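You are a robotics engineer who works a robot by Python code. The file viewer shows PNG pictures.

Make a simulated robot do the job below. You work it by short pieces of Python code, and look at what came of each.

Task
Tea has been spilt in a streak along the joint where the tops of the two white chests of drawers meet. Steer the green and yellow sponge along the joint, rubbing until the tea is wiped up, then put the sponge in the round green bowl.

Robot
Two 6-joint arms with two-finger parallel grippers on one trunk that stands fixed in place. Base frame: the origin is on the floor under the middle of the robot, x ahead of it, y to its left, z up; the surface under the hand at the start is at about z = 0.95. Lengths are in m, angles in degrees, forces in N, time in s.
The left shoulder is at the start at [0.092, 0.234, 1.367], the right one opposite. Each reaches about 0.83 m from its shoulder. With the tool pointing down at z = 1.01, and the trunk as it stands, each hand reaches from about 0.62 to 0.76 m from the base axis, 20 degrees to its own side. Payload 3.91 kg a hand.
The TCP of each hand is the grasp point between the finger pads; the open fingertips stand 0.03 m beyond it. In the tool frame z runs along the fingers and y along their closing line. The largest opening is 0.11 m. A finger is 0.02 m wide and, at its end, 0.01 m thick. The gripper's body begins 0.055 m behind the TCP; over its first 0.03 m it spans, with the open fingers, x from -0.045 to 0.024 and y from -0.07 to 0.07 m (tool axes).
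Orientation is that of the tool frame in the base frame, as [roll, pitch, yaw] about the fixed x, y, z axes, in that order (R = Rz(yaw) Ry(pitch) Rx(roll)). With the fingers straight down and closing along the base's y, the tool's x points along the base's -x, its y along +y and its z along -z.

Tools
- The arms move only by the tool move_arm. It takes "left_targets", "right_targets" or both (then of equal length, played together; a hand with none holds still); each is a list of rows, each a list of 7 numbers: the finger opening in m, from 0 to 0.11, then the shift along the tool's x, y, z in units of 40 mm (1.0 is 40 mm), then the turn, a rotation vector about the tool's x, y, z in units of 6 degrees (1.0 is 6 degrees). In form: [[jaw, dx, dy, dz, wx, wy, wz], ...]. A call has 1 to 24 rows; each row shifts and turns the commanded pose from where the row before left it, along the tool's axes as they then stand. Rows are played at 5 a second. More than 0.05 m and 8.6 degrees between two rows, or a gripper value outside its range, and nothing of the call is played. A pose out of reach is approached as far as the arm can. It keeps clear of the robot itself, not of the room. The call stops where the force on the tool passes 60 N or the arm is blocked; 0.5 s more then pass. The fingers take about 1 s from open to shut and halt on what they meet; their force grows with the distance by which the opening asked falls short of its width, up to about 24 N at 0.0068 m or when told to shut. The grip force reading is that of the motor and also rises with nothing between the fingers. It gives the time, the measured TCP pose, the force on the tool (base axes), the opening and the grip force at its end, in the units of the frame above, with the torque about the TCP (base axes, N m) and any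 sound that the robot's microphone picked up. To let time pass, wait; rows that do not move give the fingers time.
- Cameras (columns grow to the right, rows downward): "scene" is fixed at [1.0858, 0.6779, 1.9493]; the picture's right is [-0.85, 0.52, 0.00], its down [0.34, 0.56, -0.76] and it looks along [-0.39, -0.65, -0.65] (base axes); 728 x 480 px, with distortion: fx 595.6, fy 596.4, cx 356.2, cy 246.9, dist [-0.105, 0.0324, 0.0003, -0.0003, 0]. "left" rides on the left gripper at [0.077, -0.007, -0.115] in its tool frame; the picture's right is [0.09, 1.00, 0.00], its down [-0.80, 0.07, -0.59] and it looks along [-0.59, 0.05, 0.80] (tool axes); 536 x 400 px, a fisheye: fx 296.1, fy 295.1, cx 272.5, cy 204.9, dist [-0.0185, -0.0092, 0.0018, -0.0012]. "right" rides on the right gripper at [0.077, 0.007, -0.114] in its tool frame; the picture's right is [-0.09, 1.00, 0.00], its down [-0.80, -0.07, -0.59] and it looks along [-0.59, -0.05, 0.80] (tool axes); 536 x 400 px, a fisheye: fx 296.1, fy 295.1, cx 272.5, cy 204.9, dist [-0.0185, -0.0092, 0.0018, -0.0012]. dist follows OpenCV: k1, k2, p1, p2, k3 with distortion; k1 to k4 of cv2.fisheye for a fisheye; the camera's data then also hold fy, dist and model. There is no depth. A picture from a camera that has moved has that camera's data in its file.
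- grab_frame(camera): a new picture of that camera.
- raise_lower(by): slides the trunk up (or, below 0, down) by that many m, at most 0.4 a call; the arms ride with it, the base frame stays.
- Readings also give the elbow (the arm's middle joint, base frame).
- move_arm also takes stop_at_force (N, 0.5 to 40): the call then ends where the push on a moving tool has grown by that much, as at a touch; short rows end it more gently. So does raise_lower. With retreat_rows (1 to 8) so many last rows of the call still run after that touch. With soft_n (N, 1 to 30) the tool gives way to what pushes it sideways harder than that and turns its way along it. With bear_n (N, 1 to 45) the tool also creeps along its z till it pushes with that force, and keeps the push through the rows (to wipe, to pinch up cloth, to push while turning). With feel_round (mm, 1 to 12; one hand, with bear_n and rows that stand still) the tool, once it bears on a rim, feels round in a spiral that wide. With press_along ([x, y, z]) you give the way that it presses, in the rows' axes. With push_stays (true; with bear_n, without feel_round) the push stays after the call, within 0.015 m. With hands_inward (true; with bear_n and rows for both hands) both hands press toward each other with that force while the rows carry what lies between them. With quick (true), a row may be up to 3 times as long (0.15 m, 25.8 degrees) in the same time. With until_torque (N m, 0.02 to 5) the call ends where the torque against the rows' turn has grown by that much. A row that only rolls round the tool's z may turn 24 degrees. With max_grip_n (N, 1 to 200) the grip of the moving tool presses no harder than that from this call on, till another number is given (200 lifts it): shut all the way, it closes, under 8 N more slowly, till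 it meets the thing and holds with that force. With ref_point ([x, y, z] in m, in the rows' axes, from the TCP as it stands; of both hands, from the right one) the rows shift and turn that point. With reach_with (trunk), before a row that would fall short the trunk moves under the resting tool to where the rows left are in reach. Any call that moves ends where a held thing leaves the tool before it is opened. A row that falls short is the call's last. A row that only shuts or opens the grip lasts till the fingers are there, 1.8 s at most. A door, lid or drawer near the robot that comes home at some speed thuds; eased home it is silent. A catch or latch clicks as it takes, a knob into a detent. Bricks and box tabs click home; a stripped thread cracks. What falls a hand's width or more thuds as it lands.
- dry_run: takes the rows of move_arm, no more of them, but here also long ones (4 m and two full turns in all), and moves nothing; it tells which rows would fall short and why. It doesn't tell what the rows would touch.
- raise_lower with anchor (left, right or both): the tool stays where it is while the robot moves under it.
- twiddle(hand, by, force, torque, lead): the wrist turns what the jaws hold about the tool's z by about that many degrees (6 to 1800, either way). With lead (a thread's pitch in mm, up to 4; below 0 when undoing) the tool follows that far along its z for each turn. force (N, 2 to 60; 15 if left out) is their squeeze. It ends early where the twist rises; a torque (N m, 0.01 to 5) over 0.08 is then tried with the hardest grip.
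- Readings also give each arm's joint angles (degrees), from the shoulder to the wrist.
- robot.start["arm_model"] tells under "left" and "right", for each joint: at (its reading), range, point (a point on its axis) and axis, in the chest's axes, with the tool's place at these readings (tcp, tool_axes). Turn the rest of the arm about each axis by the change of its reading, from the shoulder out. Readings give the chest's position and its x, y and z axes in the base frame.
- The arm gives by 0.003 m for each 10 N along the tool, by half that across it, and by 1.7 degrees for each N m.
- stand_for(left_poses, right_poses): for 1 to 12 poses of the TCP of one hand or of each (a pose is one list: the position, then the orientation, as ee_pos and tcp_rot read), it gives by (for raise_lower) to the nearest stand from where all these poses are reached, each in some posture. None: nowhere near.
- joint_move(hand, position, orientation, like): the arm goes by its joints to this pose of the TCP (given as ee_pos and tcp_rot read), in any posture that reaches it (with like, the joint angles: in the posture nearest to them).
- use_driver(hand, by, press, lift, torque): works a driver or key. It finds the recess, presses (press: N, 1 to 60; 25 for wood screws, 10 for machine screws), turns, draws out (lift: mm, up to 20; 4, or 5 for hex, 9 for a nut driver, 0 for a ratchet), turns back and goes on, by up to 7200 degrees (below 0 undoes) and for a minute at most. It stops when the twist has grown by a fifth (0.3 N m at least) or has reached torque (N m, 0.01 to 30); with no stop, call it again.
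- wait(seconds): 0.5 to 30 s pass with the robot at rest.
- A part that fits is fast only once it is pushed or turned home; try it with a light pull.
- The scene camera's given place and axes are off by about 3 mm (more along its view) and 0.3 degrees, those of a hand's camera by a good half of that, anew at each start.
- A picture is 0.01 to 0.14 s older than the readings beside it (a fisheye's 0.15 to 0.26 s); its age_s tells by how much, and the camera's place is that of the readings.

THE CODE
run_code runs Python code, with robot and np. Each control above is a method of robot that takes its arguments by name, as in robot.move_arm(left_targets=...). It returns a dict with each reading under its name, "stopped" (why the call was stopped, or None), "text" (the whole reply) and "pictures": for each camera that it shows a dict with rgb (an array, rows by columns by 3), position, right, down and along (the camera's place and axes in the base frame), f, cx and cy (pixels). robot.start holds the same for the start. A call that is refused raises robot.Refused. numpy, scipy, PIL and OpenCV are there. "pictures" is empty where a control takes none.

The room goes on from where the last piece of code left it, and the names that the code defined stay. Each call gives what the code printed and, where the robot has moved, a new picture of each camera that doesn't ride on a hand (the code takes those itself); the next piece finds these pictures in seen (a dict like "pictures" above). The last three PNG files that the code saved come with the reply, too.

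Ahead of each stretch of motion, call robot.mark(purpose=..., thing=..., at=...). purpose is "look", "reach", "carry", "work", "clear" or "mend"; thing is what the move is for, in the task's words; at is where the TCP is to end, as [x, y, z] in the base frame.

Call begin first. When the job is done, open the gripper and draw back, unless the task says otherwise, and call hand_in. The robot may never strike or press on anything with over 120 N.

Request:
begin()

```text
The code runs in /workdir/runs/start0.
time_s: 0.0
left_ee_pos: [0.6418, 0.2319, 1.0171]
left_tcp_rot: [179.9, 0.1, 180.0]
left_force: [-0.7, 0.2, 0.9]
left_torque: [0.0, 0.0, -0.02]
left_grip_width: 0.11
left_finger_force: 0.1
left_joint angles: [45.7, 10.0, 0.0, 63.3, 11.8, -107.7, 6.9]
left_elbow: [0.3564, 0.2649, 1.1367]
right_ee_pos: [0.3203, -0.3857, 1.3426]
right_tcp_rot: [-180.0, -0.2, 180.0]
right_force: [-0.3, 0.7, -0.1]
right_torque: [0.0, 0.0, 0.01]
right_grip_width: 0.1102
right_finger_force: 0.0
right_joint angles: [28.3, 105.9, 0.0, 128.3, -59.7, 101.1, -135.5]
right_elbow: [0.101, -0.5703, 1.4676]
trunk travel left (down, up): [-0.857, 0.083]
chest position: [0.0045, -0.0012, 1.3607]
chest axes: [[1.0, 0.0, -0.0038], [0.0, 1.0, 0.0013], [0.0038, -0.0013, 1.0]]
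at 0 s; pictures: scene
```

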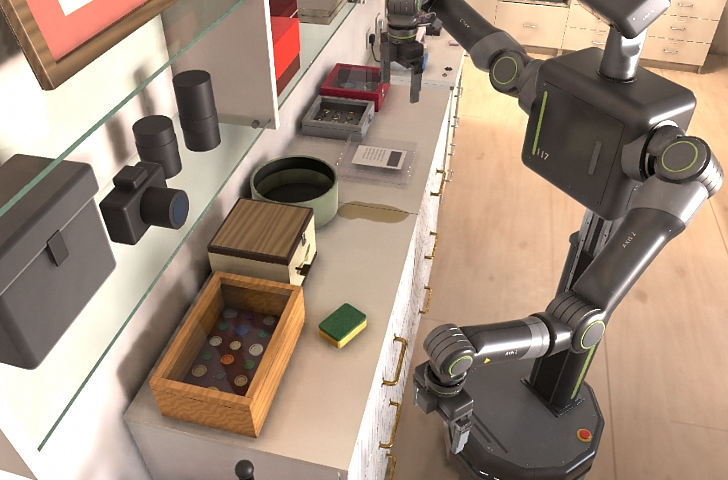

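```python
import cv2, numpy as np
from PIL import Image
print(robot.start.keys())
P={}
for c in ['scene','left','right']:
    r=robot.grab_frame(camera=c)
    p=r['pictures'][c]; P[c]=p
    print(c,{k:v for k,v in p.items() if k!='rgb'})
    im=Image.fromarray(p['rgb']); im.resize((im.width*2,im.height*2),Image.LANCZOS).save(f'{c}.png')
print(robot.start['arm_model'])
```

```text
dict_keys(['stopped', 'text', 'time_s', 'left_ee_pos', 'left_tcp_rot', 'left_force', 'left_torque', 'left_grip_width', 'left_finger_force', 'left_joint angles', 'left_elbow', 'right_ee_pos', 'right_tcp_rot', 'right_force', 'right_torque', 'right_grip_width', 'right_finger_force', 'right_joint angles', 'right_elbow', 'trunk travel left (down, up)', 'chest position', 'chest axes', 'pictures', 'arm_model'])
scene {'position': array([1.0858, 0.6779, 1.9493]), 'right': array([-0.8545,  0.5195,  0.    ]), 'down': array([ 0.34  ,  0.5593, -0.756 ]), 'along': array([-0.3928, -0.646 , -0.6545]), 'f': 595.6, 'cx': 356.2, 'cy': 246.9, 'fy': 596.4, 'dist': array([-0.105 ,  0.0324,  0.0003, -0.0003,  0.    ]), 'model': 'radial', 'age_s': 0.112}
left {'position': array([0.5646, 0.2267, 1.1313]), 'right': array([-0.0897,  0.996 ,  0.0021]), 'down': array([0.8009, 0.0708, 0.5945]), 'along': array([ 0.592 ,  0.0549, -0.8041]), 'f': 296.1, 'cx': 272.5, 'cy': 204.9, 'fy': 295.1, 'dist': array([-0.0185, -0.0092,  0.0018, -0.0012]), 'model': 'fisheye', 'age_s': 0.192}
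right {'position': array([ 0.2433, -0.378 ,  1.4577]), 'right': array([8.870e-02, 9.961e-01, 8.000e-04]), 'down': array([ 0.8019, -0.0719,  0.5931]), 'along': array([ 0.5909, -0.052 , -0.8051]), 'f': 296.1, 'cx': 272.5, 'cy': 204.9, 'fy': 295.1, 'dist': array([-0.0185, -0.0092,  0.0018, -0.0012]), 'model': 'fisheye', 'age_s': 0.218}
{'left': {'at': [45.68, 9.95, 0.0, 63.29, 11.79, -107.71, 6.9], 'range': [[-66.0, 170.0], [-23.0, 147.0], [0.0, 0.0], [2.0, 144.0], [-164.0, 164.0], [-115.0, 115.0], [-172.0, 172.0]], 'point': [[0.0749, 0.1668, 0.0003], [0.0872, 0.2355, 0.0053], [0.1624, 0.2458, -0.0673], [0.3517, 0.2661, -0.2228], [0.4458, 0.2589, -0.2125], [0.6319, 0.2366, -0.1512], [0.6323, 0.2365, -0.2062]], 'axis': [[0.0009, -0.9692, -0.2461], [0.6961, -0.1761, 0.696], [0.0, 0.0, 0.0], [-0.0538, -0.9795, -0.194], [-0.9436, 0.1134, -0.3111], [-0.1194, -0.9928, 0.0002], [-0.0071, 0.0011, 1.0]], 'slides': [False, False, False, False, False, False, False], 'tcp': [0.6333, 0.2364, -0.3412], 'tool_axes': [[-1.0, -0.0008, -0.0071], [-0.0008, 1.0, -0.0011], [0.0071, -0.0011, -1.0]]}, 'right': {'at': [28.29, 105.93, 0.0, 128.32, -59.71, 101.06, -135.49], 'range': [[-66.0, 170.0], [-23.0, 147.0], [0.0, 0.0], [2.0, 144.0], [-164.0, 164.0], [-115.0, 115.0], [-172.0, 172.0]], 'point': [[0.0749, -0.1632, 0.0007], [0.0831, -0.2327, 0.0028], [0.0816, -0.3337, 0.0314], [0.0956, -0.5671, 0.1074], [0.1711, -0.5167, 0.1354], [0.3088, -0.3809, 0.1736], [0.3091, -0.381, 0.1186]], 'axis': [[-0.0009, -0.9686, 0.2487], [-0.8788, -0.1179, -0.4624], [0.0, 0.0, 0.0], [-0.477, 0.2461, 0.8438], [0.6983, 0.689, 0.1938], [-0.7014, 0.7127, -0.0067], [0.0062, -0.0033, -1.0]], 'slides': [False, False, False, False, False, False, False], 'tcp': [0.31, -0.3815, -0.0164], 'tool_axes': [[-1.0, -0.0006, -0.0062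], [-0.0005, 1.0, -0.0033], [0.0062, -0.0033, -1.0]]}}
at 0 s; pictures: scene.png, left.png, right.png
```

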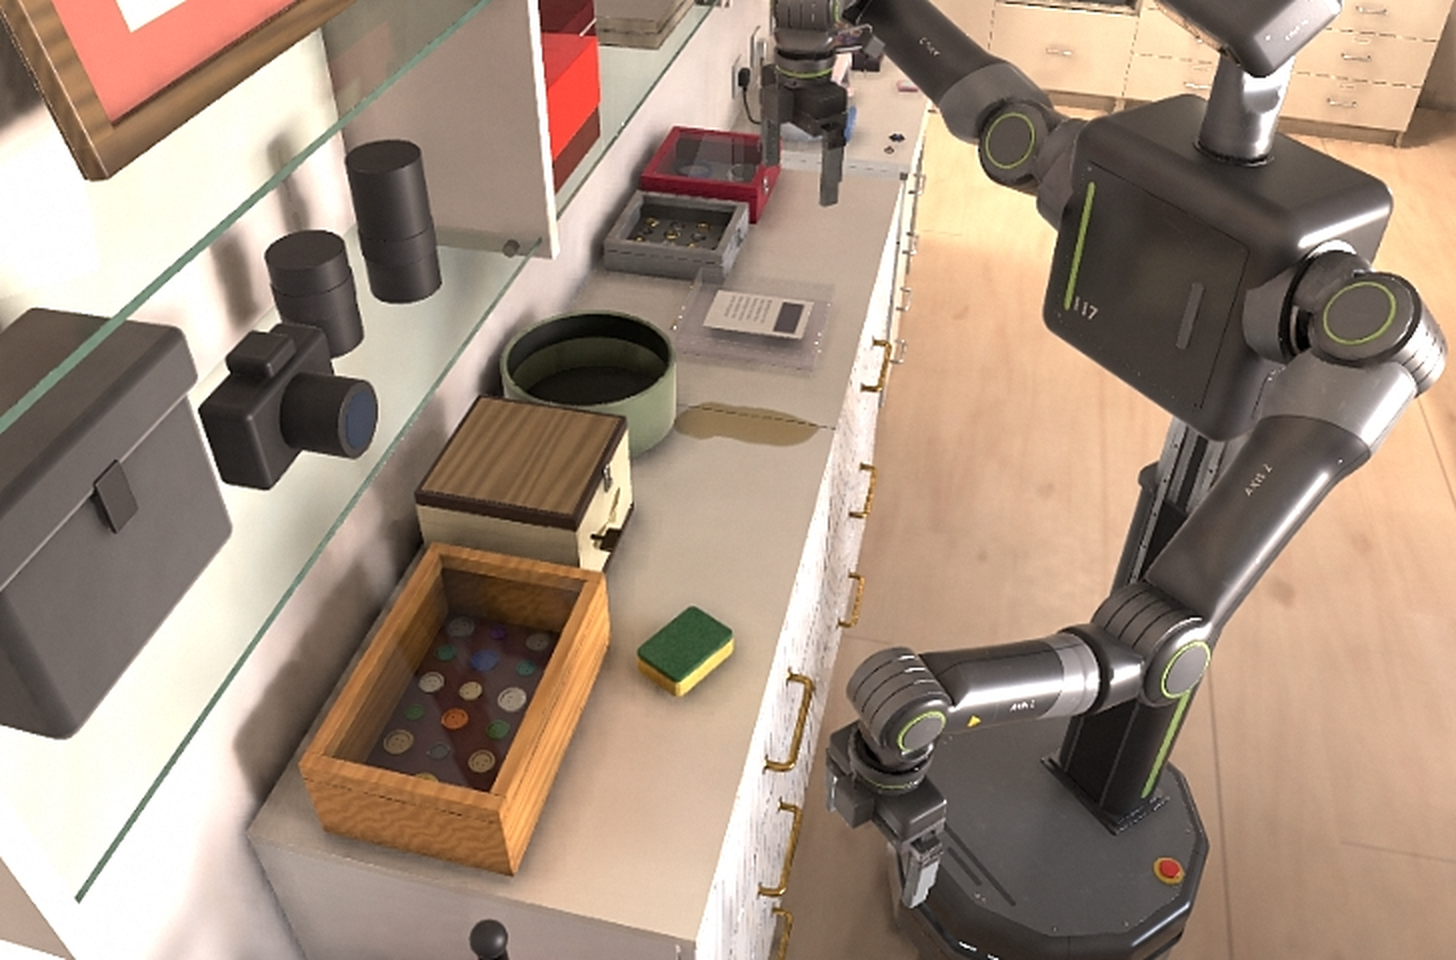

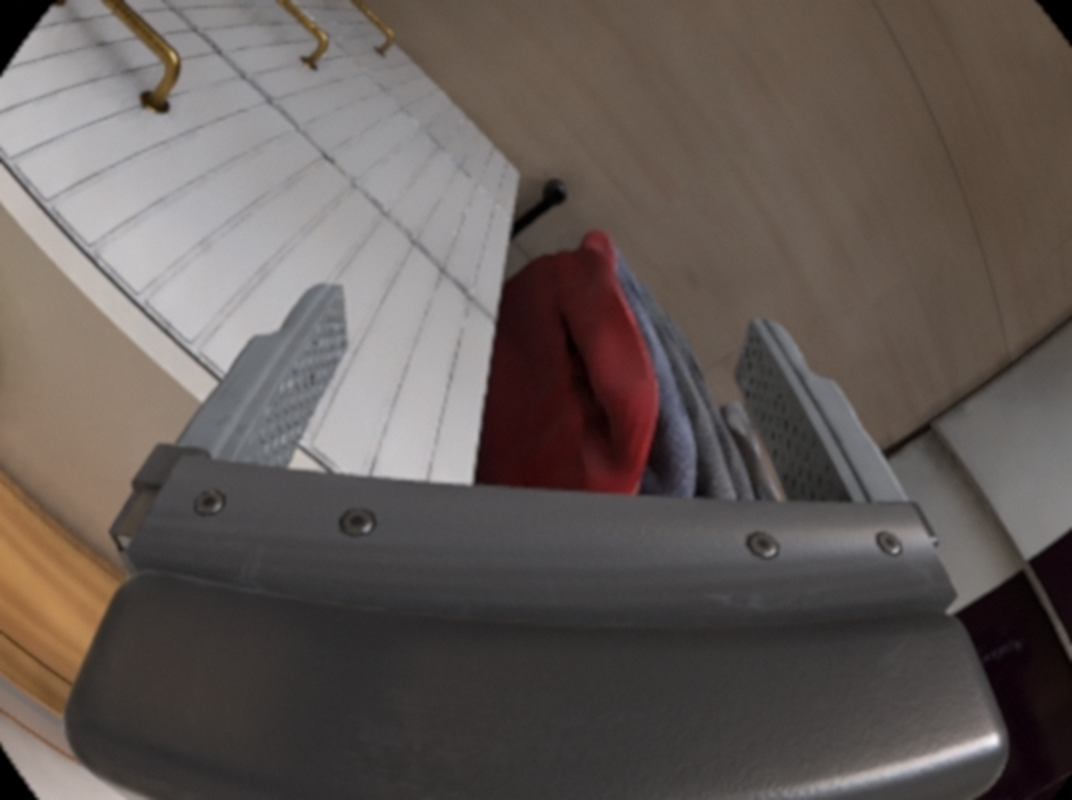

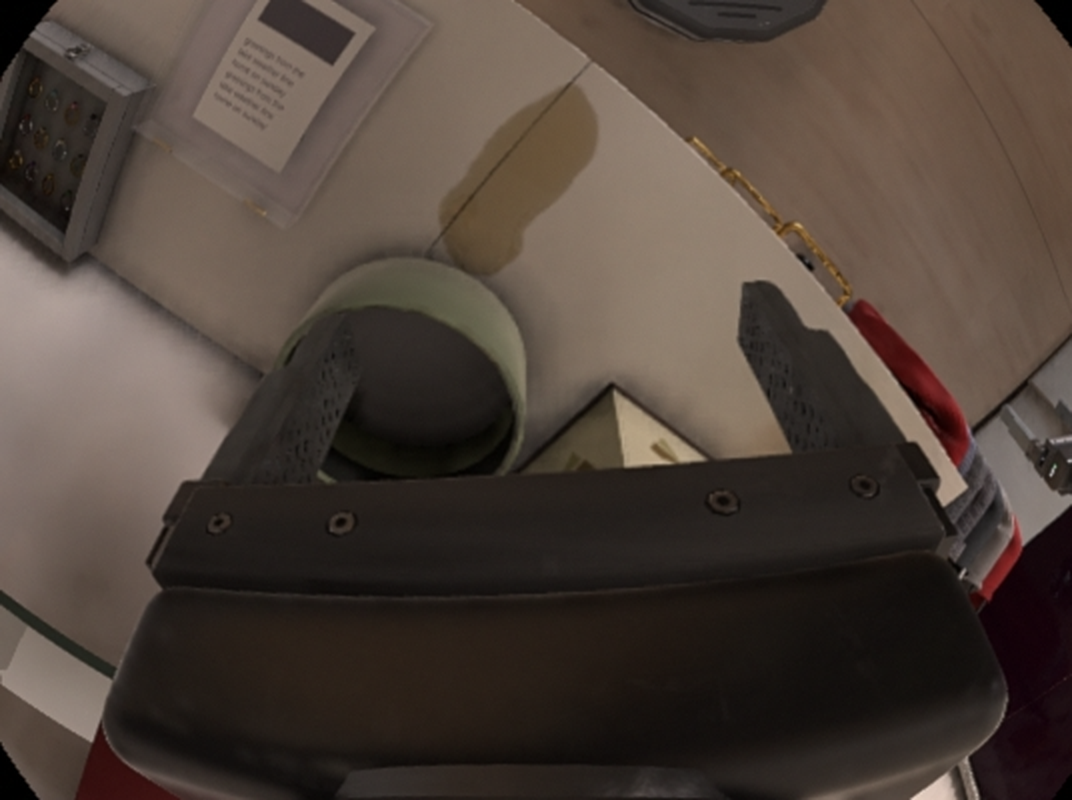

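```python
def ray(p,u,v):
    K=np.array([[p['f'],0,p['cx']],[0,p['fy'],p['cy']],[0,0,1.]])
    pt=np.array([[[u,v]]],float)
    if p['model']=='fisheye':
        n=cv2.fisheye.undistortPoints(pt,K,np.array(p['dist'],float))[0,0]
    else:
        n=cv2.undistortPointsIter(pt,K,np.array(p['dist'],float),None,None,(3,100,1e-9))[0,0] if hasattr(cv2,'undistortPointsIter') else cv2.undistortPoints(pt,K,np.array(p['dist'],float))[0,0]
    d=n[0]*np.array(p['right'])+n[1]*np.array(p['down'])+np.array(p['along'])
    return np.array(p['position']),d/np.linalg.norm(d)
def onz(p,u,v,z):
    o,d=ray(p,u,v); return o+d*(z-o[2])/d[2]
def proj(p,X):
    X=np.atleast_2d(np.array(X,float))-p['position']
    c=np.stack([X@p['right'],X@p['down'],X@p['along']],1)
    D=p['dist']
    if p['model']=='fisheye':
        r=np.hypot(c[:,0],c[:,1]); th=np.arctan2(r,c[:,2])
        td=th*(1+D[0]*th**2+D[1]*th**4+D[2]*th**6+D[3]*th**8)
        x=c[:,0]/np.maximum(r,1e-9)*td; y=c[:,1]/np.maximum(r,1e-9)*td
    else:
        a=c[:,0]/c[:,2]; b=c[:,1]/c[:,2]; r2=a*a+b*b
        k=1+D[0]*r2+D[1]*r2**2+D[4]*r2**3
        x=a*k+2*D[2]*a*b+D[3]*(r2+2*a*a); y=b*k+D[2]*(r2+2*b*b)+2*D[3]*a*b
    return np.stack([p['f']*x+p['cx'],p['fy']*y+p['cy']],1)
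def tri(*rs):
    A=np.zeros((3,3));b=np.zeros(3)
    for o,d in rs:
        M=np.eye(3)-np.outer(d,d);A+=M;b+=M@o
    X=np.linalg.solve(A,b)
    return X,[np.linalg.norm(np.cross(X-o,d)) for o,d in rs]
def crop(p,x0,y0,x1,y1,s,name,gain=1):
    im=np.clip(p['rgb'][y0:y1,x0:x1].astype(float)*gain,0,255).astype(np.uint8)
    im=cv2.resize(im,None,fx=s,fy=s,interpolation=cv2.INTER_CUBIC)
    for x in range((x0//10+1)*10,x1,10):
        X=int((x-x0+.5)*s); cv2.line(im,(X,0),(X,8),(255,0,0),1)
        if x%20==0: cv2.putText(im,str(x),(X-12,20),0,.4,(255,0,0),1)
    for y in range((y0//10+1)*10,y1,10):
        Y=int((y-y0+.5)*s); cv2.line(im,(0,Y),(8,Y),(255,0,0),1)
        if y%20==0: cv2.putText(im,str(y),(10,Y+4),0,.4,(255,0,0),1)
    Image.fromarray(im).save(name)
np.set_printoptions(precision=4,suppress=True)
S,Rr,L=P['scene'],P['right'],P['left']
print('joint front',tri(ray(S,417.5,214),ray(Rr,295,30.5)))
print('paper corner',tri(ray(S,400.5,169.5),ray(Rr,187.5,14.5)))
print('paper corner',tri(ray(S,351,161.5),ray(Rr,139.5,86)))
print('chest corner',tri(ray(S,348,470),ray(Rr,483,244)))
crop(S,300,285,390,365,11,'a.png')
crop(S,235,135,435,245,6,'b.png')
crop(Rr,120,10,340,250,4,'c.png',1.5)
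```

```text
joint front (array([ 0.2667, -0.3429,  0.9455]), [np.float64(0.0006844876752764412), np.float64(0.000684487675276323)])
paper corner (array([ 0.2143, -0.5069,  0.9809]), [np.float64(0.0008000225765381697), np.float64(0.0008000225765379272)])
paper corner (array([ 0.3189, -0.6123,  0.9849]), [np.float64(0.0004955486529510829), np.float64(0.0004955486529510393)])
chest corner (array([0.8188, 0.2092, 0.9497]), [np.float64(0.000623052646571513), np.float64(0.0006230526465715702)])
at 0 s; pictures: a.png, b.png, c.png
```

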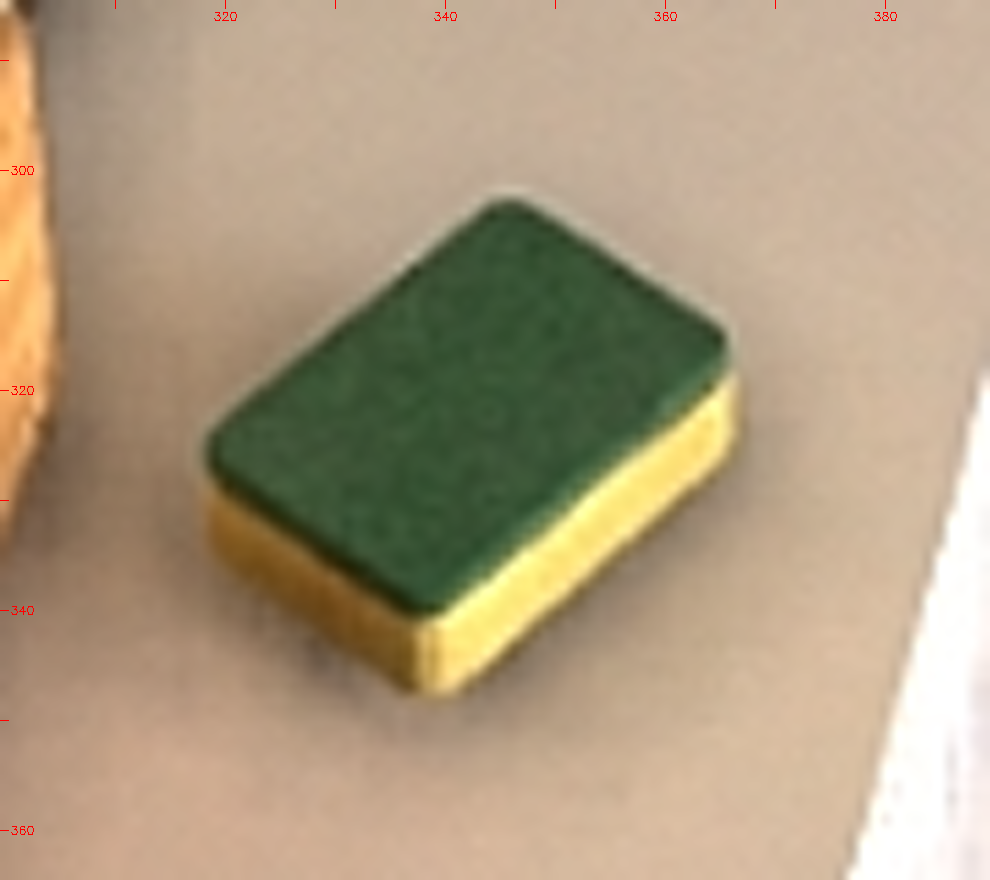

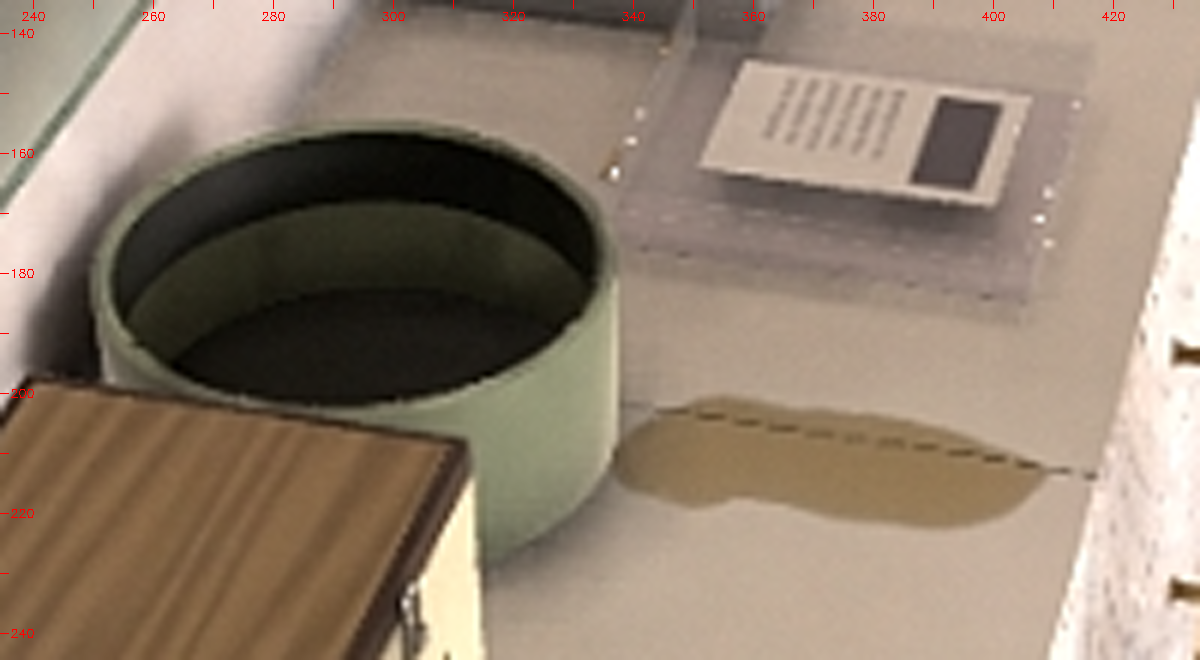

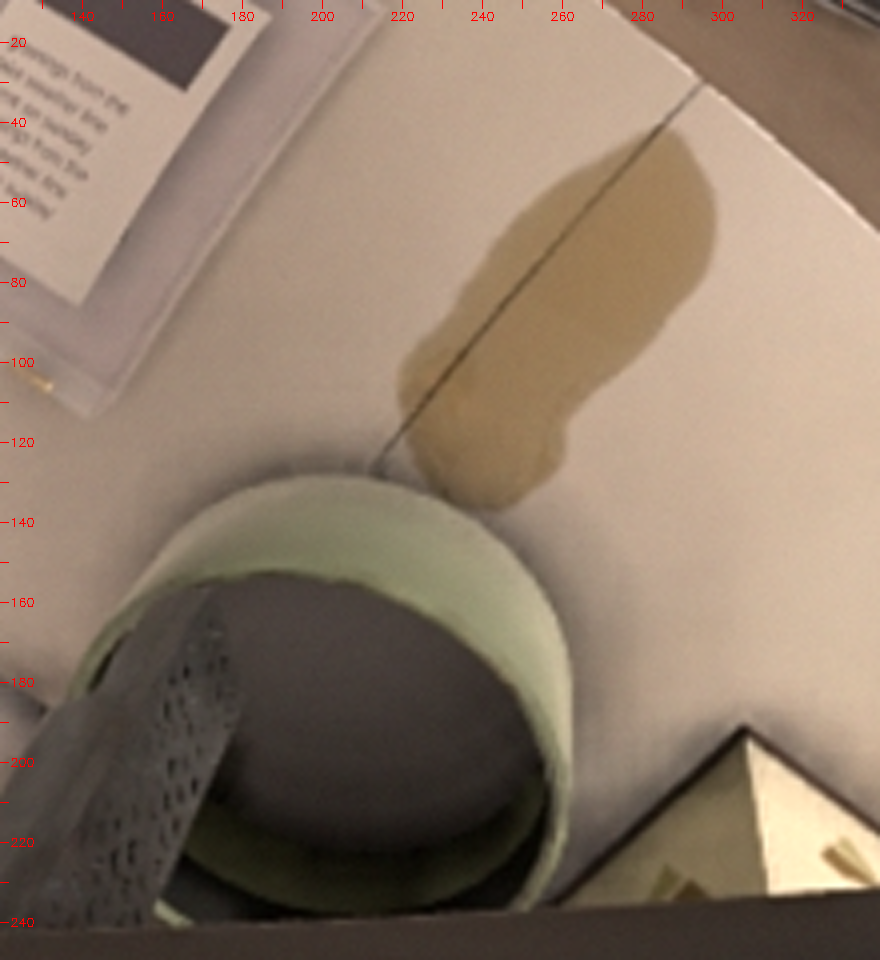

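```python
Z0=0.948
U=np.array([1,1,0])/2**.5; V=np.array([1,-1,0])/2**.5
O=onz(Rr,295,30.5,Z0); print(O, onz(S,417.5,214,Z0))
def W(u,v,z=None): 
    X=O+u*U+v*V; X=X.copy(); X[2]=Z0 if z is None else z; return X
def uv(X): X=np.array(X)-O; return np.array([X@U,X@V])
def ortho(p,z,u0,u1,v0,v1,s=2500,gain=1.,grid=True):
    us=np.arange(u0,u1,1/s); vs=np.arange(v0,v1,1/s)
    uu,vv=np.meshgrid(us,vs)
    X=O[None]+uu.reshape(-1,1)*U+vv.reshape(-1,1)*V; X[:,2]=z
    px=proj(p,X).reshape(len(vs),len(us),2).astype(np.float32)
    im=cv2.remap(p['rgb'],px[...,0],px[...,1],cv2.INTER_CUBIC)
    im=np.clip(im*float(gain),0,255).astype(np.uint8)
    if grid:
        ov=im.copy()
        for a in np.arange(np.ceil(u0/.05)*.05,u1,.05):
            x=int((a-u0)*s); cv2.line(ov,(x,0),(x,9999),(0,0,255),1); cv2.putText(im,f'{a:.2f}',(x+2,12),0,.4,(255,0,0),1)
        for a in np.arange(np.ceil(v0/.05)*.05,v1,.05):
            y=int((a-v0)*s); cv2.line(ov,(0,y),(9999,y),(0,0,255),1); cv2.putText(im,f'{a:.2f}',(2,y-2),0,.4,(255,0,0),1)
        im=cv2.addWeighted(im,.7,ov,.3,0)
    return im
a=ortho(S,Z0,-.15,.2,-.03,.42,2000);b=ortho(Rr,Z0,-.15,.2,-.03,.42,2000,1.5)
Image.fromarray(np.hstack([a,b])).save('a.png')
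Image.fromarray(ortho(S,Z0,-.45,.85,-.1,.5,1000)).save('b.png')
# bowl rim fit
from scipy.optimize import least_squares
rimS=[(235+x/6-.5,135+y/6-.5) for x,y in [(91,290),(130,208),(200,160),(280,130),(370,120),(460,129),(540,160),(600,210),(617,255)]]
rimSi=[(235+x/6-.5,135+y/6-.5) for x,y in [(111,290),(140,220),(210,167),(290,138),(370,131),(460,141),(540,175),(587,220),(598,262),(570,322),(500,369),(400,398),(320,406),(230,393),(160,362)]]
rimRi=[(120+x/4-.5,10+y/4-.5) for x,y in [(80,688),(130,626),(200,581),(275,571),(350,582),(430,620),(500,678),(540,750),(549,820),(535,880)]]
def res(q):
    r=[]
    for p,pts in((S,rimSi),(Rr,rimRi)):
        for x,y in pts: r.append(np.linalg.norm(uv(onz(p,x,y,q[2]))-q[:2])-q[3])
    return r
f=least_squares(res,[0,.28,1.03,.09]);print('bowl inner rim',f.x,np.abs(f.fun).max())
print([np.linalg.norm(uv(onz(S,x,y,f.x[2]))-f.x[:2]) for x,y in rimS])
BOWL=f.x
base=[(120+x/4-.5,10+y/4-.5) for x,y in [(170,545),(240,492),(320,474),(400,482),(470,512),(530,570),(565,650)]]
print('base',[np.linalg.norm(uv(onz(Rr,x,y,Z0))-f.x[:2]) for x,y in base])
# sponge
top=[(300+x/11-.5,285+y/11-.5) for x,y in [(508,186),(745,335),(425,612),(190,450)]]
bot=[(300+x/11-.5,285+y/11-.5) for x,y in [(748,432),(436,706),(198,550)]]
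for h in(.025,.03,.035):
    T=np.array([onz(S,x,y,Z0+h) for x,y in top]);print(h,T[:,:2].round(4).tolist(),T.mean(0),[np.linalg.norm(T[i]-T[i-1]).round(4) for i in range(4)])
print(np.array([onz(S,x,y,Z0) for x,y in bot]))
```

```text
[ 0.266  -0.3426  0.948 ] [ 0.2693 -0.3408  0.948 ]
bowl inner rim [0.0528 0.3348 1.0454 0.1089] 0.004600911181689607
[np.float64(0.11795767957351262), np.float64(0.11567885801625387), np.float64(0.11559536487684885), np.float64(0.11836934857770952), np.float64(0.11819575821686648), np.float64(0.11717288198193568), np.float64(0.11469980985005239), np.float64(0.11573354827344592), np.float64(0.11692063064084028)]
base [np.float64(0.11369135669067709), np.float64(0.11341559217360725), np.float64(0.11347344584862501), np.float64(0.114694578000014), np.float64(0.11594436106039913), np.float64(0.11547061367604615), np.float64(0.1152496941005714)]
0.025 [[0.6182, -0.137], [0.5985, -0.0765], [0.6898, -0.0473], [0.7088, -0.1074]] [ 0.6538 -0.092   0.973 ] [np.float64(0.0953), np.float64(0.0637), np.float64(0.0959), np.float64(0.0631)]
0.03 [[0.6206, -0.1328], [0.601, -0.0726], [0.6918, -0.0435], [0.7107, -0.1034]] [ 0.656  -0.0881  0.978 ] [np.float64(0.0948), np.float64(0.0633), np.float64(0.0954), np.float64(0.0628)]
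0.035 [[0.623, -0.1287], [0.6035, -0.0687], [0.6938, -0.0398], [0.7126, -0.0994]] [ 0.6582 -0.0841  0.983 ] [np.float64(0.0943), np.float64(0.063), np.float64(0.0949), np.float64(0.0624)]
[[ 0.5997 -0.0729  0.948 ]
 [ 0.6898 -0.044   0.948 ]
 [ 0.7105 -0.1033  0.948 ]]
at 0 s; pictures: a.png, b.png
```

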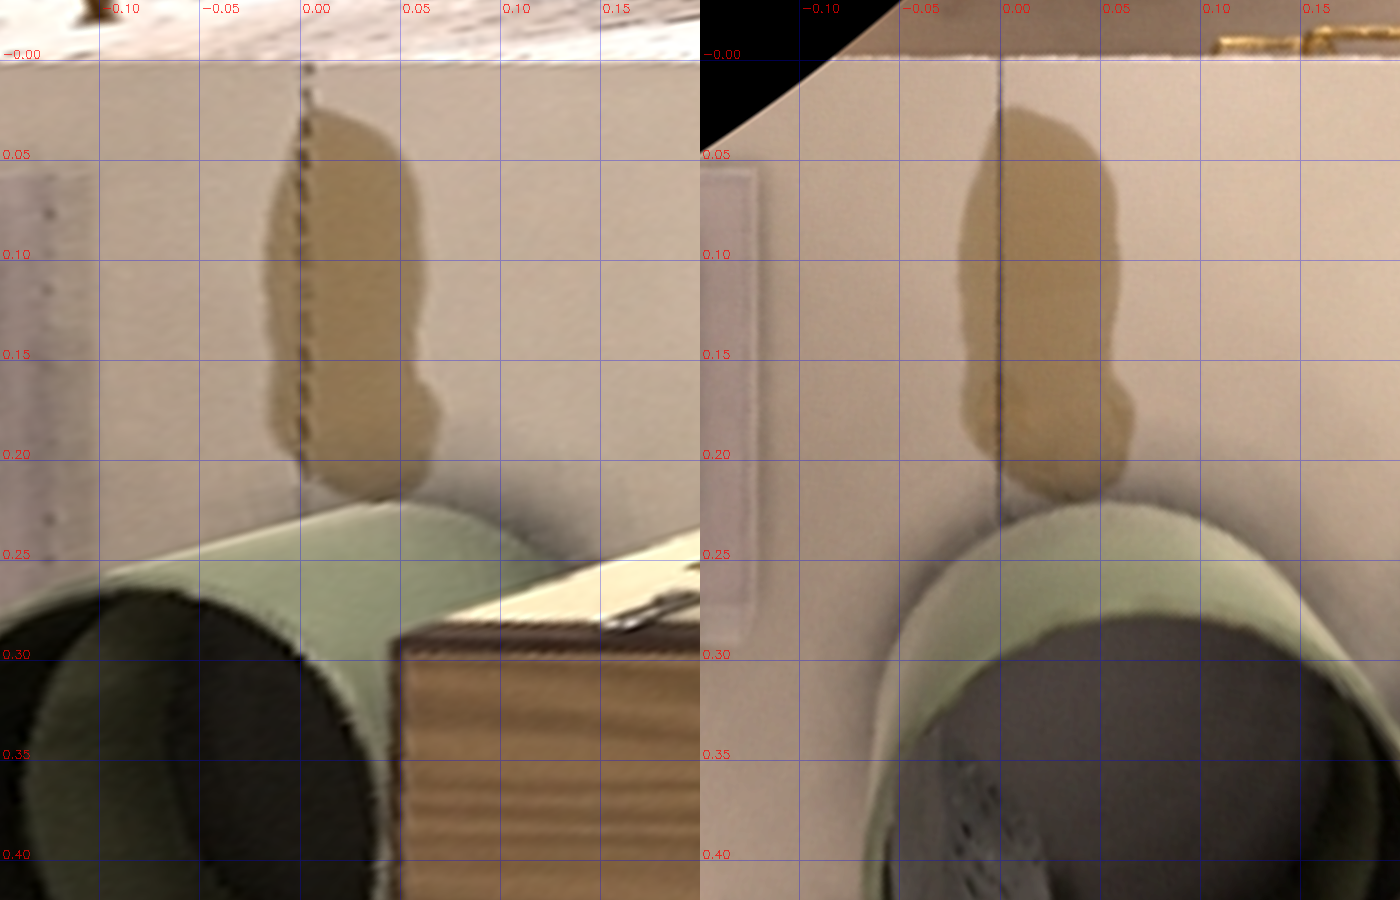

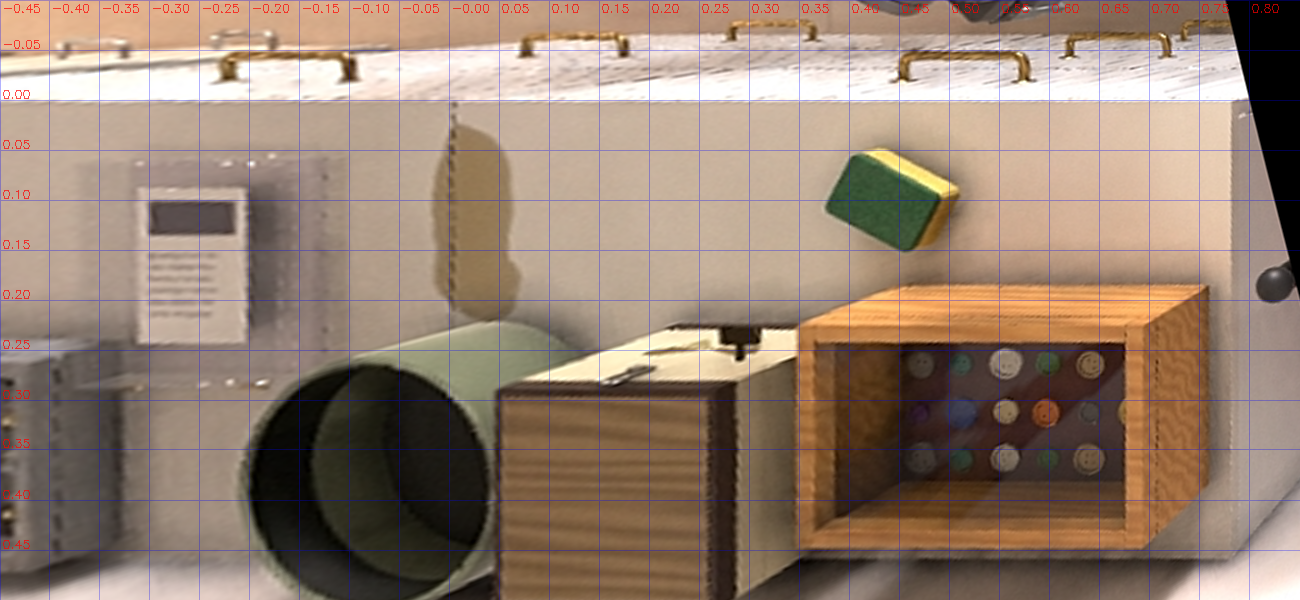

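```python
def vz(p,x,y):
    o,d=ray(p,x,y); return np.array([uv(o)[1],o[2]]),np.array([d@V,d[2]])
def inter(a,b):
    t=np.linalg.solve(np.stack([a[1],-b[1]],1),b[0]-a[0]); return a[0]+t[0]*a[1]
for s in[(39,449),(150,282),(262,130)]:
    for r in[(1,298),(54,335)]:
        print(s,r,inter(vz(S,*s),vz(Rr,*r)))
def onv(p,x,y,v):
    o,d=ray(p,x,y); X=o+d*(v-uv(o)[1])/(d@V); return np.r_[uv(X),X[2]]
for v in(.25,.3,.35,.4): print(v,onv(S,277,128,v),onv(S,150,282,v),onv(S,39,449,v))
print('cam',uv(S['position']))
crop(S,0,0,364,240,3,'a.png');crop(S,0,240,364,480,3,'b.png');crop(Rr,0,200,200,400,4,'c.png',1.5)
from scipy.spatial.transform import Rotation as Rot
def pose(X,h): return [float(x) for x in X]+[180.,0.,float(180+h)]
G=np.array([0.656,-0.088,Z0+.038])
poses=[pose(G,17.9),pose(W(.02,.05,Z0+.038),-45),pose(W(.02,.17,Z0+.038),-45),pose(W(.053,.31,Z0+.05),-45),pose(W(.053,.31,Z0+.17),-45)]
print(robot.stand_for(right_poses=poses)['text'])
for p in poses: print(np.round(p,3),robot.stand_for(right_poses=[p])['text'])
```

```text
(39, 449) (1, 298) [0.2671 1.3807]
(39, 449) (54, 335) [0.2662 1.382 ]
(150, 282) (1, 298) [0.2746 1.3784]
(150, 282) (54, 335) [0.2736 1.3798]
(262, 130) (1, 298) [0.2683 1.3803]
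(262, 130) (54, 335) [0.2673 1.3816]
0.25 [0.3443 0.25   1.3698] [0.83   0.25   1.4121] [1.0769 0.25   1.4045]
0.3 [0.2222 0.3    1.2959] [0.7699 0.3    1.3436] [1.0483 0.3    1.335 ]
0.35 [0.1001 0.35   1.2219] [0.7098 0.35   1.275 ] [1.0196 0.35   1.2655]
0.4 [-0.022  0.4    1.148] [0.6497 0.4    1.2065] [0.991 0.4   1.196]
cam [ 1.3013 -0.142 ]
by: None
[  0.656  -0.088   0.986 180.      0.    197.9  ] by: -0.1
[  0.316  -0.364   0.986 180.      0.    135.   ] by: 0.0
[  0.4    -0.449   0.986 180.      0.    135.   ] by: 0.0
[  0.523  -0.524   0.998 180.      0.    135.   ] by: -0.1
[  0.523  -0.524   1.118 180.      0.    135.   ] by: 0.0
at 0 s; pictures: scene, a.png, b.png, c.png
```

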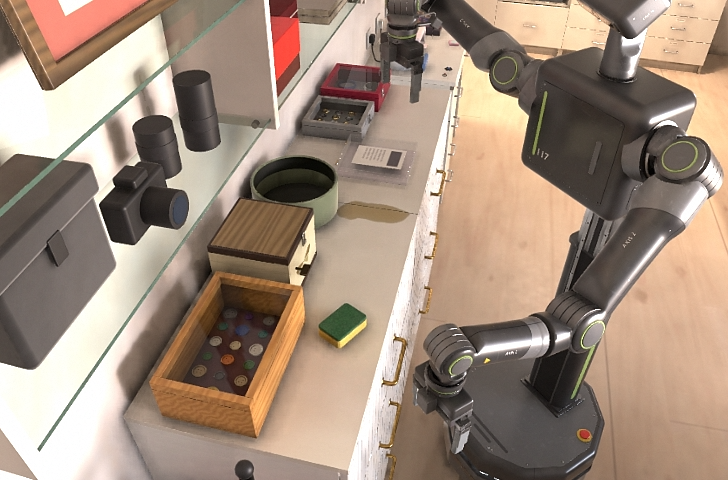

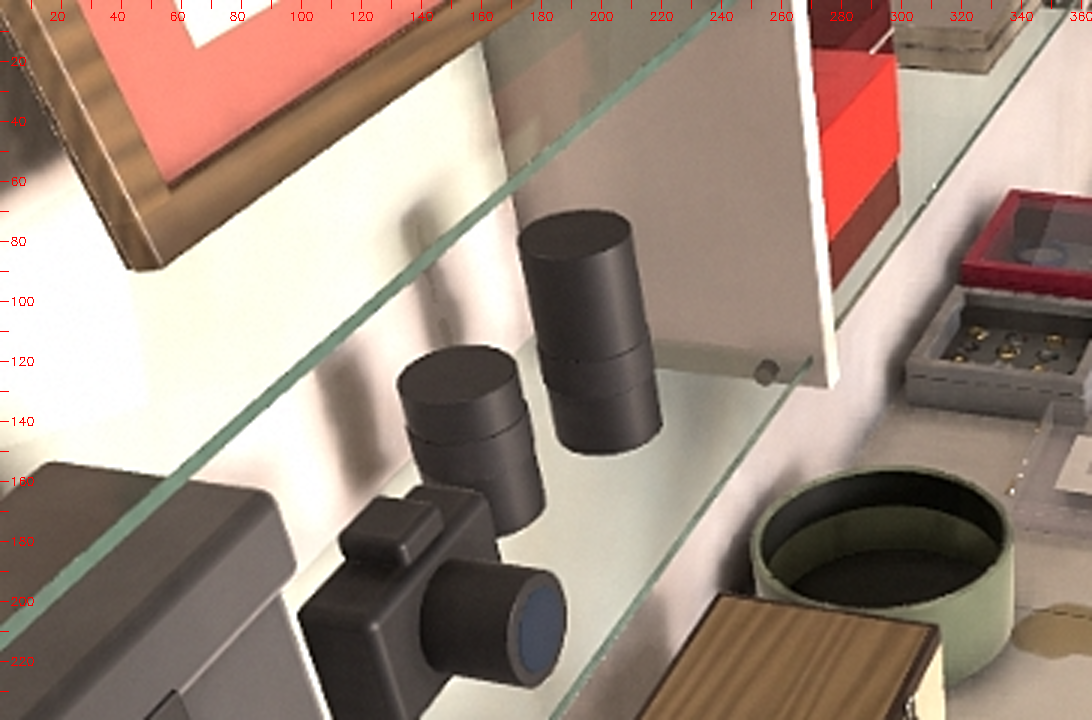

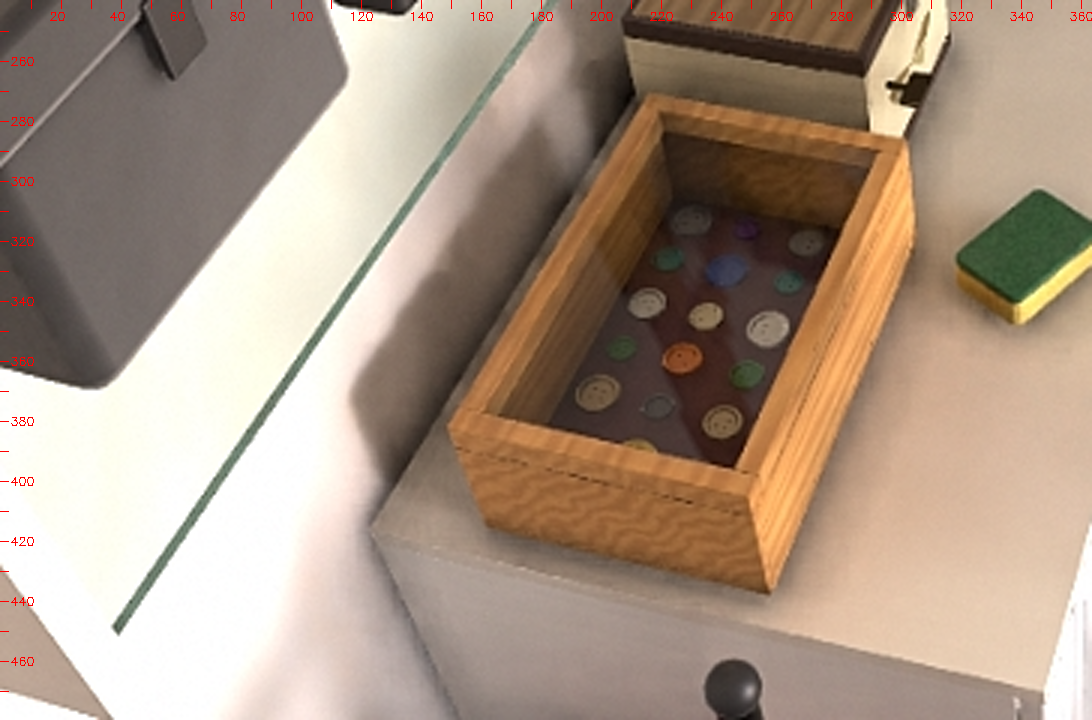

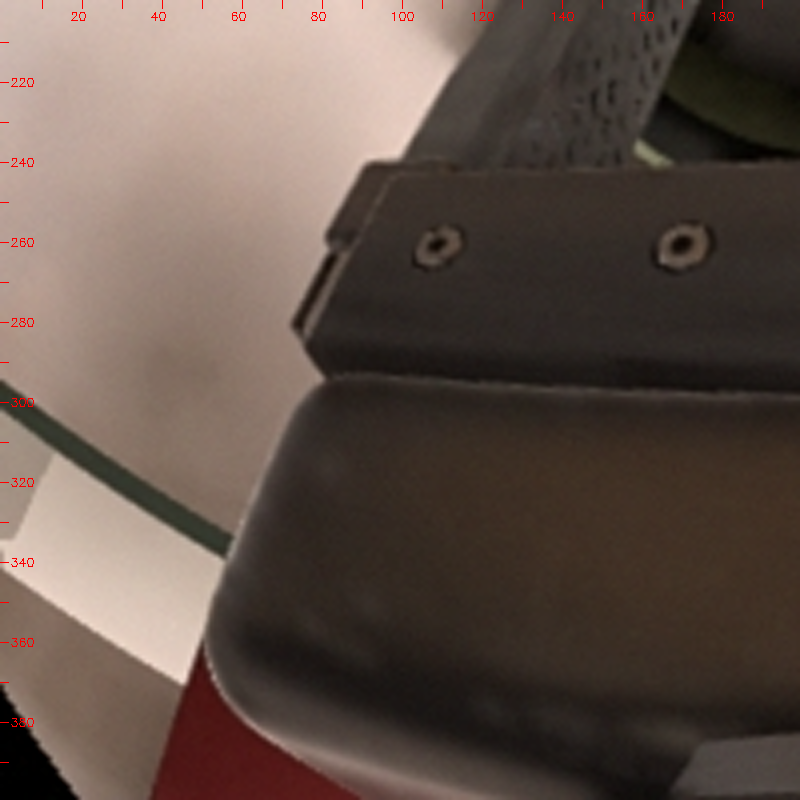

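```python
AM=robot.start['arm_model']
CP=np.array(robot.start['chest position']); CA=np.array(robot.start['chest axes']).T
def fk(q,side='right',dz=0):
    m=AM[side]; R=np.eye(3);t=np.zeros(3);pts=[]
    for i in range(7):
        p=np.array(m['point'][i]); pts.append(R@p+t)
        a=np.array(m['axis'][i])
        if not a.any(): continue
        Ri=Rot.from_rotvec(a/np.linalg.norm(a)*np.radians(q[i]-m['at'][i])).as_matrix()
        t=t+R@(p-Ri@p); R=R@Ri
    c=CP+[0,0,dz]
    return CA@(R@np.array(m['tcp'])+t)+c, CA@R@np.array(m['tool_axes']).T, np.array(pts)@CA.T+c
def RT(h,tilt=0):
    # heading h of the tool's -x; tilt>0 leans the fingers forward
    return Rot.from_euler('z',h,degrees=True).as_matrix()@Rot.from_euler('y',-tilt,degrees=True).as_matrix()@np.diag([-1.,1,-1])
idx=[0,1,3,4,5,6]
def ik(X,R,q0,side='right',dz=0,bounded=False):
    def r(x):
        q=np.zeros(7);q[idx]=x;p,Q,_=fk(q,side,dz)
        return np.r_[(p-X)*1000,Rot.from_matrix(Q@R.T).as_rotvec()*200]
    f=least_squares(r,np.array(q0)[idx]);q=np.zeros(7);q[idx]=f.x
    return q,np.linalg.norm(f.fun)
def follow(keys,q,side,dz,n=5):
    out=[]
    p0,R0,_=fk(q,side,dz)
    for X,R in keys:
        w=Rot.from_matrix(R@R0.T).as_rotvec()
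        for s in np.linspace(0,1,n+1)[1:]:
            q,e=ik(p0+(X-p0)*s,Rot.from_rotvec(w*s).as_matrix()@R0,q,side,dz)
        p0,R0=X,R; el=fk(q,side,dz)[2][3]
        out.append(q); print('  ',q[idx].round(0),round(e,1),'elbow uvz',uv(el).round(3),el[2].round(3))
    return out
print(fk(AM['right']['at'])[:2])
keys=[(G+[0,0,.08],RT(17.9)),(G,RT(17.9)),(W(.02,.04,Z0+.038),RT(-45)),(W(.02,.17,Z0+.038),RT(-45)),(W(.053,.31,Z0+.16),RT(-45)),(W(.053,.31,Z0+.05),RT(-45))]
for dz in(-.1,-.2,-.25,-.3,-.35):
    print(dz);follow(keys,AM['right']['at'],'right',dz)
```

```text
(array([ 0.3144, -0.3827,  1.3426]), array([[-1.    , -0.0005,  0.0024],
       [-0.0006,  1.    , -0.002 ],
       [-0.0024, -0.002 , -1.    ]]))
-0.1
   [  65.   -2.   58. -172.  120. -179.] 0.0 elbow uvz [ 0.223 -0.022] 1.127
   [  59.   -3.   55. -175.  111. -181.] 0.0 elbow uvz [ 0.211 -0.037] 1.091
   [  -0.   55.  138. -115.  115.  -93.] 0.0 elbow uvz [-0.246  0.009] 1.062
   [   8.   60.  112. -115.  108. -113.] 0.0 elbow uvz [-0.23   0.046] 1.094
   [  41.   57.   79. -126.  123. -135.] 0.0 elbow uvz [-0.112  0.123] 1.148
   [  31.   51.   77. -131.  112. -138.] 0.0 elbow uvz [-0.119  0.096] 1.094
-0.2
   [  76.    1.   56. -166.  128. -176.] 0.0 elbow uvz [ 0.238 -0.004] 1.091
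   [  67.   -1.   58. -171.  122. -179.] 0.0 elbow uvz [ 0.227 -0.018] 1.038
   [ 12.  78. 141. -89. 106. -80.] 0.0 elbow uvz [-0.257  0.071] 1.093
   [  17.   73.  115.  -98.  111. -105.] 0.0 elbow uvz [-0.236  0.08 ] 1.073
   [  54.   59.   74. -127.  134. -136.] 0.0 elbow uvz [-0.085  0.143] 1.104
   [  40.   57.   79. -126.  122. -135.] 0.0 elbow uvz [-0.114  0.121] 1.043
-0.25
   [  82.    3.   53. -163.  131. -175.] 0.0 elbow uvz [0.244 0.001] 1.081
   [  72.    0.   58. -168.  126. -177.] 0.0 elbow uvz [ 0.234 -0.009] 1.019
   [ 19.  87. 140. -77. 103. -78.] 0.0 elbow uvz [-0.26   0.077] 1.106
   [  23.   77.  114.  -91.  115. -103.] 0.0 elbow uvz [-0.232  0.09 ] 1.055
   [  63.   59.   70. -131.  139. -140.] 0.0 elbow uvz [-0.064  0.149] 1.086
   [  46.   58.   78. -125.  128. -135.] 0.0 elbow uvz [-0.103  0.132] 1.02
-0.3
   [  89.    5.   47. -161.  132. -175.] 0.0 elbow uvz [0.246 0.003] 1.077
   [  78.    2.   55. -165.  130. -176.] 0.0 elbow uvz [ 0.241 -0.002] 1.006
   [ 28.  91. 137. -68. 106. -78.] 0.0 elbow uvz [-0.254  0.081] 1.087
   [  31.   79.  112.  -86.  121. -101.] 0.0 elbow uvz [-0.22   0.101] 1.027
   [  72.   58.   64. -139.  144. -145.] 0.0 elbow uvz [-0.041  0.152] 1.073
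   [  53.   59.   75. -126.  133. -136.] 0.0 elbow uvz [-0.088  0.141] 0.998
-0.35
   [  97.    6.   37. -160.  131. -176.] 0.0 elbow uvz [ 0.246 -0.003] 1.081
   [  85.    4.   51. -162.  131. -175.] 0.0 elbow uvz [0.245 0.003] 0.999
   [ 42.  87. 133. -60. 117. -73.] 0.0 elbow uvz [-0.226  0.099] 1.034
   [ 41.  78. 108. -83. 129. -99.] 0.0 elbow uvz [-0.196  0.115] 0.99
   [  82.   56.   56. -151.  146. -153.] 0.0 elbow uvz [-0.018  0.148] 1.067
   [  61.   59.   71. -130.  138. -139.] 0.0 elbow uvz [-0.069  0.148] 0.98
at 0 s; pictures: none, as the robot has not moved
```

```python
for dz in(0,-.1):
  for t in(0,15,25):
    print('long grip dz',dz,'tilt',t)
    keys=[(G+[0,0,.07],RT(-72.1,t)),(G,RT(-72.1,t)),(W(.02,.03,Z0+.038),RT(-45,t)),(W(.02,.18,Z0+.038),RT(-45,t)),(W(.053,.31,Z0+.16),RT(-45,t)),(W(.053,.33,Z0+.05),RT(-45,t))]
    follow(keys,AM['right']['at'],'right',dz)
for dz in(0,-.1):
  for t in(0,15):
    print('flipped wrist dz',dz,'tilt',t)
    keys=[(G+[0,0,.07],RT(17.9,t)),(G,RT(17.9,t)),(W(.02,.03,Z0+.038),RT(-45,t)),(W(.02,.17,Z0+.038),RT(-45,t)),(W(.053,.31,Z0+.16),RT(-45,t)),(W(.053,.33,Z0+.05),RT(-45,t))]
    follow(keys,[28.29,105.93,0,128.32,120.3,-101.06,44.5],'right',dz)
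```

```text
long grip dz 0 tilt 0
   [  57.   -4.   52. -176.  107.  -91.] 0.0 elbow uvz [ 0.207 -0.041] 1.182
   [  55.   -5.   42. -177.   95.  -92.] 0.0 elbow uvz [ 0.203 -0.048] 1.171
   [  -9.   36.  130. -141.  113. -113.] 0.0 elbow uvz [-0.226 -0.09 ] 1.078
   [   4.   47.  102. -131.  102. -125.] 0.0 elbow uvz [-0.206  0.004] 1.127
   [  32.   52.   77. -131.  113. -138.] 0.0 elbow uvz [-0.12   0.098] 1.198
   [  30.   44.   62. -140.   98. -147.] 0.0 elbow uvz [-0.094  0.08 ] 1.161
long grip dz 0 tilt 15
   [  57.   -9.   52. -195.  106.  -92.] 0.0 elbow uvz [ 0.221 -0.07 ] 1.179
   [  55.  -10.   42. -195.   94.  -90.] 0.0 elbow uvz [ 0.216 -0.074] 1.17
   [ -14.   26.  136. -165.  110. -123.] 0.0 elbow uvz [-0.21  -0.151] 1.051
   [  -1.   45.  111. -146.   96. -122.] 0.0 elbow uvz [-0.22  -0.024] 1.112
   [  25.   53.   90. -138.  104. -132.] 0.0 elbow uvz [-0.149  0.081] 1.184
   [  22.   44.   77. -147.   90. -140.] 0.0 elbow uvz [-0.126  0.055] 1.139
long grip dz 0 tilt 25
   [  57.  -12.   50. -207.  104.  -92.] 0.0 elbow uvz [ 0.229 -0.088] 1.178
   [  55.  -12.   38. -207.   93.  -87.] 0.0 elbow uvz [ 0.225 -0.09 ] 1.173
   [ -18.   17.  138. -182.  102. -132.] 0.0 elbow uvz [-0.193 -0.207] 1.038
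   [  -4.   41.  116. -159.   92. -122.] 0.0 elbow uvz [-0.222 -0.049] 1.097
   [  20.   53.   98. -145.   99. -129.] 0.0 elbow uvz [-0.164  0.068] 1.173
   [  17.   43.   84. -155.   84. -136.] 0.0 elbow uvz [-0.14   0.037] 1.124
long grip dz -0.1 tilt 0
   [  64.   -2.   58. -172.  119.  -89.] 0.0 elbow uvz [ 0.222 -0.024] 1.122
   [  59.   -3.   55. -175.  111.  -91.] 0.0 elbow uvz [ 0.211 -0.037] 1.091
   [  -0.   54.  140. -115.  116.  -92.] 0.0 elbow uvz [-0.243  0.005] 1.055
   [   9.   60.  110. -115.  108. -114.] 0.0 elbow uvz [-0.226  0.049] 1.093
   [  41.   57.   79. -126.  123. -135.] 0.0 elbow uvz [-0.112  0.123] 1.148
   [  34.   51.   70. -134.  110. -142.] 0.0 elbow uvz [-0.106  0.103] 1.1
long grip dz -0.1 tilt 15
   [  64.   -7.   58. -192.  119.  -94.] 0.0 elbow uvz [ 0.237 -0.054] 1.117
   [  58.   -9.   55. -194.  110.  -93.] 0.0 elbow uvz [ 0.225 -0.066] 1.088
   [  -2.   43.  148. -140.  125. -101.] 0.0 elbow uvz [-0.219 -0.034] 1.004
   [   4.   60.  120. -130.  103. -111.] 0.0 elbow uvz [-0.241  0.033] 1.086
   [  34.   60.   92. -130.  115. -130.] 0.0 elbow uvz [-0.143  0.111] 1.138
   [  26.   52.   85. -140.  102. -136.] 0.0 elbow uvz [-0.137  0.085] 1.083
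long grip dz -0.1 tilt 25
   [  63.  -11.   57. -206.  117.  -97.] 0.0 elbow uvz [ 0.244 -0.074] 1.113
   [  58.  -12.   53. -207.  108.  -94.] 0.0 elbow uvz [ 0.233 -0.085] 1.086
   [  -5.   32.  152. -164.  128. -117.] 0.0 elbow uvz [-0.192 -0.085] 0.963
   [   1.   57.  125. -142.  102. -111.] 0.0 elbow uvz [-0.244  0.017] 1.07
   [  29.   60.  100. -136.  109. -127.] 0.0 elbow uvz [-0.161  0.102] 1.13
   [  22.   52.   92. -146.   96. -132.] 0.0 elbow uvz [-0.154  0.071] 1.071
flipped wrist dz 0 tilt 0
   [  57.   -4.   52.    4. -107.   -1.] 0.0 elbow uvz [ 0.207 -0.041] 1.182
   [ 55.  -5.  42.   3. -95.  -2.] 0.0 elbow uvz [ 0.203 -0.048] 1.171
   [  -9.   36.  130.   39. -113.   67.] 0.0 elbow uvz [-0.226 -0.09 ] 1.078
   [   3.   47.  104.   49. -103.   56.] 0.0 elbow uvz [-0.21 -0.  ] 1.125
   [  32.   52.   77.   49. -113.   42.] 0.0 elbow uvz [-0.12   0.098] 1.198
   [ 30.  44.  62.  40. -98.  33.] 0.0 elbow uvz [-0.094  0.08 ] 1.161
flipped wrist dz 0 tilt 15
   [  47.   -5.   70.    2. -100.   -3.] 0.0 elbow uvz [ 0.179 -0.064] 1.134
   [ 43.  -6.  62.   0. -89.  -4.] 0.0 elbow uvz [ 0.168 -0.075] 1.118
   [ -14.   26.  136.   15. -110.   57.] 0.0 elbow uvz [-0.21  -0.151] 1.051
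   [ -2.  44. 113.  33. -97.  59.] 0.0 elbow uvz [-0.222 -0.029] 1.109
   [  25.   53.   90.   42. -104.   48.] 0.0 elbow uvz [-0.149  0.081] 1.184
   [ 22.  44.  77.  33. -90.  40.] 0.0 elbow uvz [-0.126  0.055] 1.139
flipped wrist dz -0.1 tilt 0
   [  64.   -2.   58.    8. -119.    1.] 0.0 elbow uvz [ 0.222 -0.024] 1.121
   [  59.   -3.   55.    5. -111.   -1.] 0.0 elbow uvz [ 0.211 -0.037] 1.091
   [  -0.   54.  140.   65. -116.   88.] 0.0 elbow uvz [-0.243  0.004] 1.055
   [   8.   60.  112.   65. -108.   67.] 0.0 elbow uvz [-0.23   0.046] 1.093
   [  41.   57.   79.   54. -123.   45.] 0.0 elbow uvz [-0.112  0.123] 1.148
   [  34.   51.   70.   46. -110.   38.] 0.0 elbow uvz [-0.106  0.103] 1.1
flipped wrist dz -0.1 tilt 15
   [  56.   -3.   75.    5. -113.   -0.] 0.0 elbow uvz [ 0.2   -0.039] 1.075
   [  49.   -5.   72.    2. -105.   -2.] 0.0 elbow uvz [ 0.185 -0.057] 1.044
   [  -2.   43.  148.   40. -126.   79.] 0.0 elbow uvz [-0.218 -0.034] 1.004
   [   4.   59.  122.   50. -104.   70.] 0.0 elbow uvz [-0.243  0.03 ] 1.085
   [  34.   60.   92.   50. -115.   50.] 0.0 elbow uvz [-0.143  0.111] 1.138
   [  26.   52.   85.   40. -102.   44.] 0.0 elbow uvz [-0.137  0.085] 1.083
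at 0 s; pictures: none, as the robot has not moved
```

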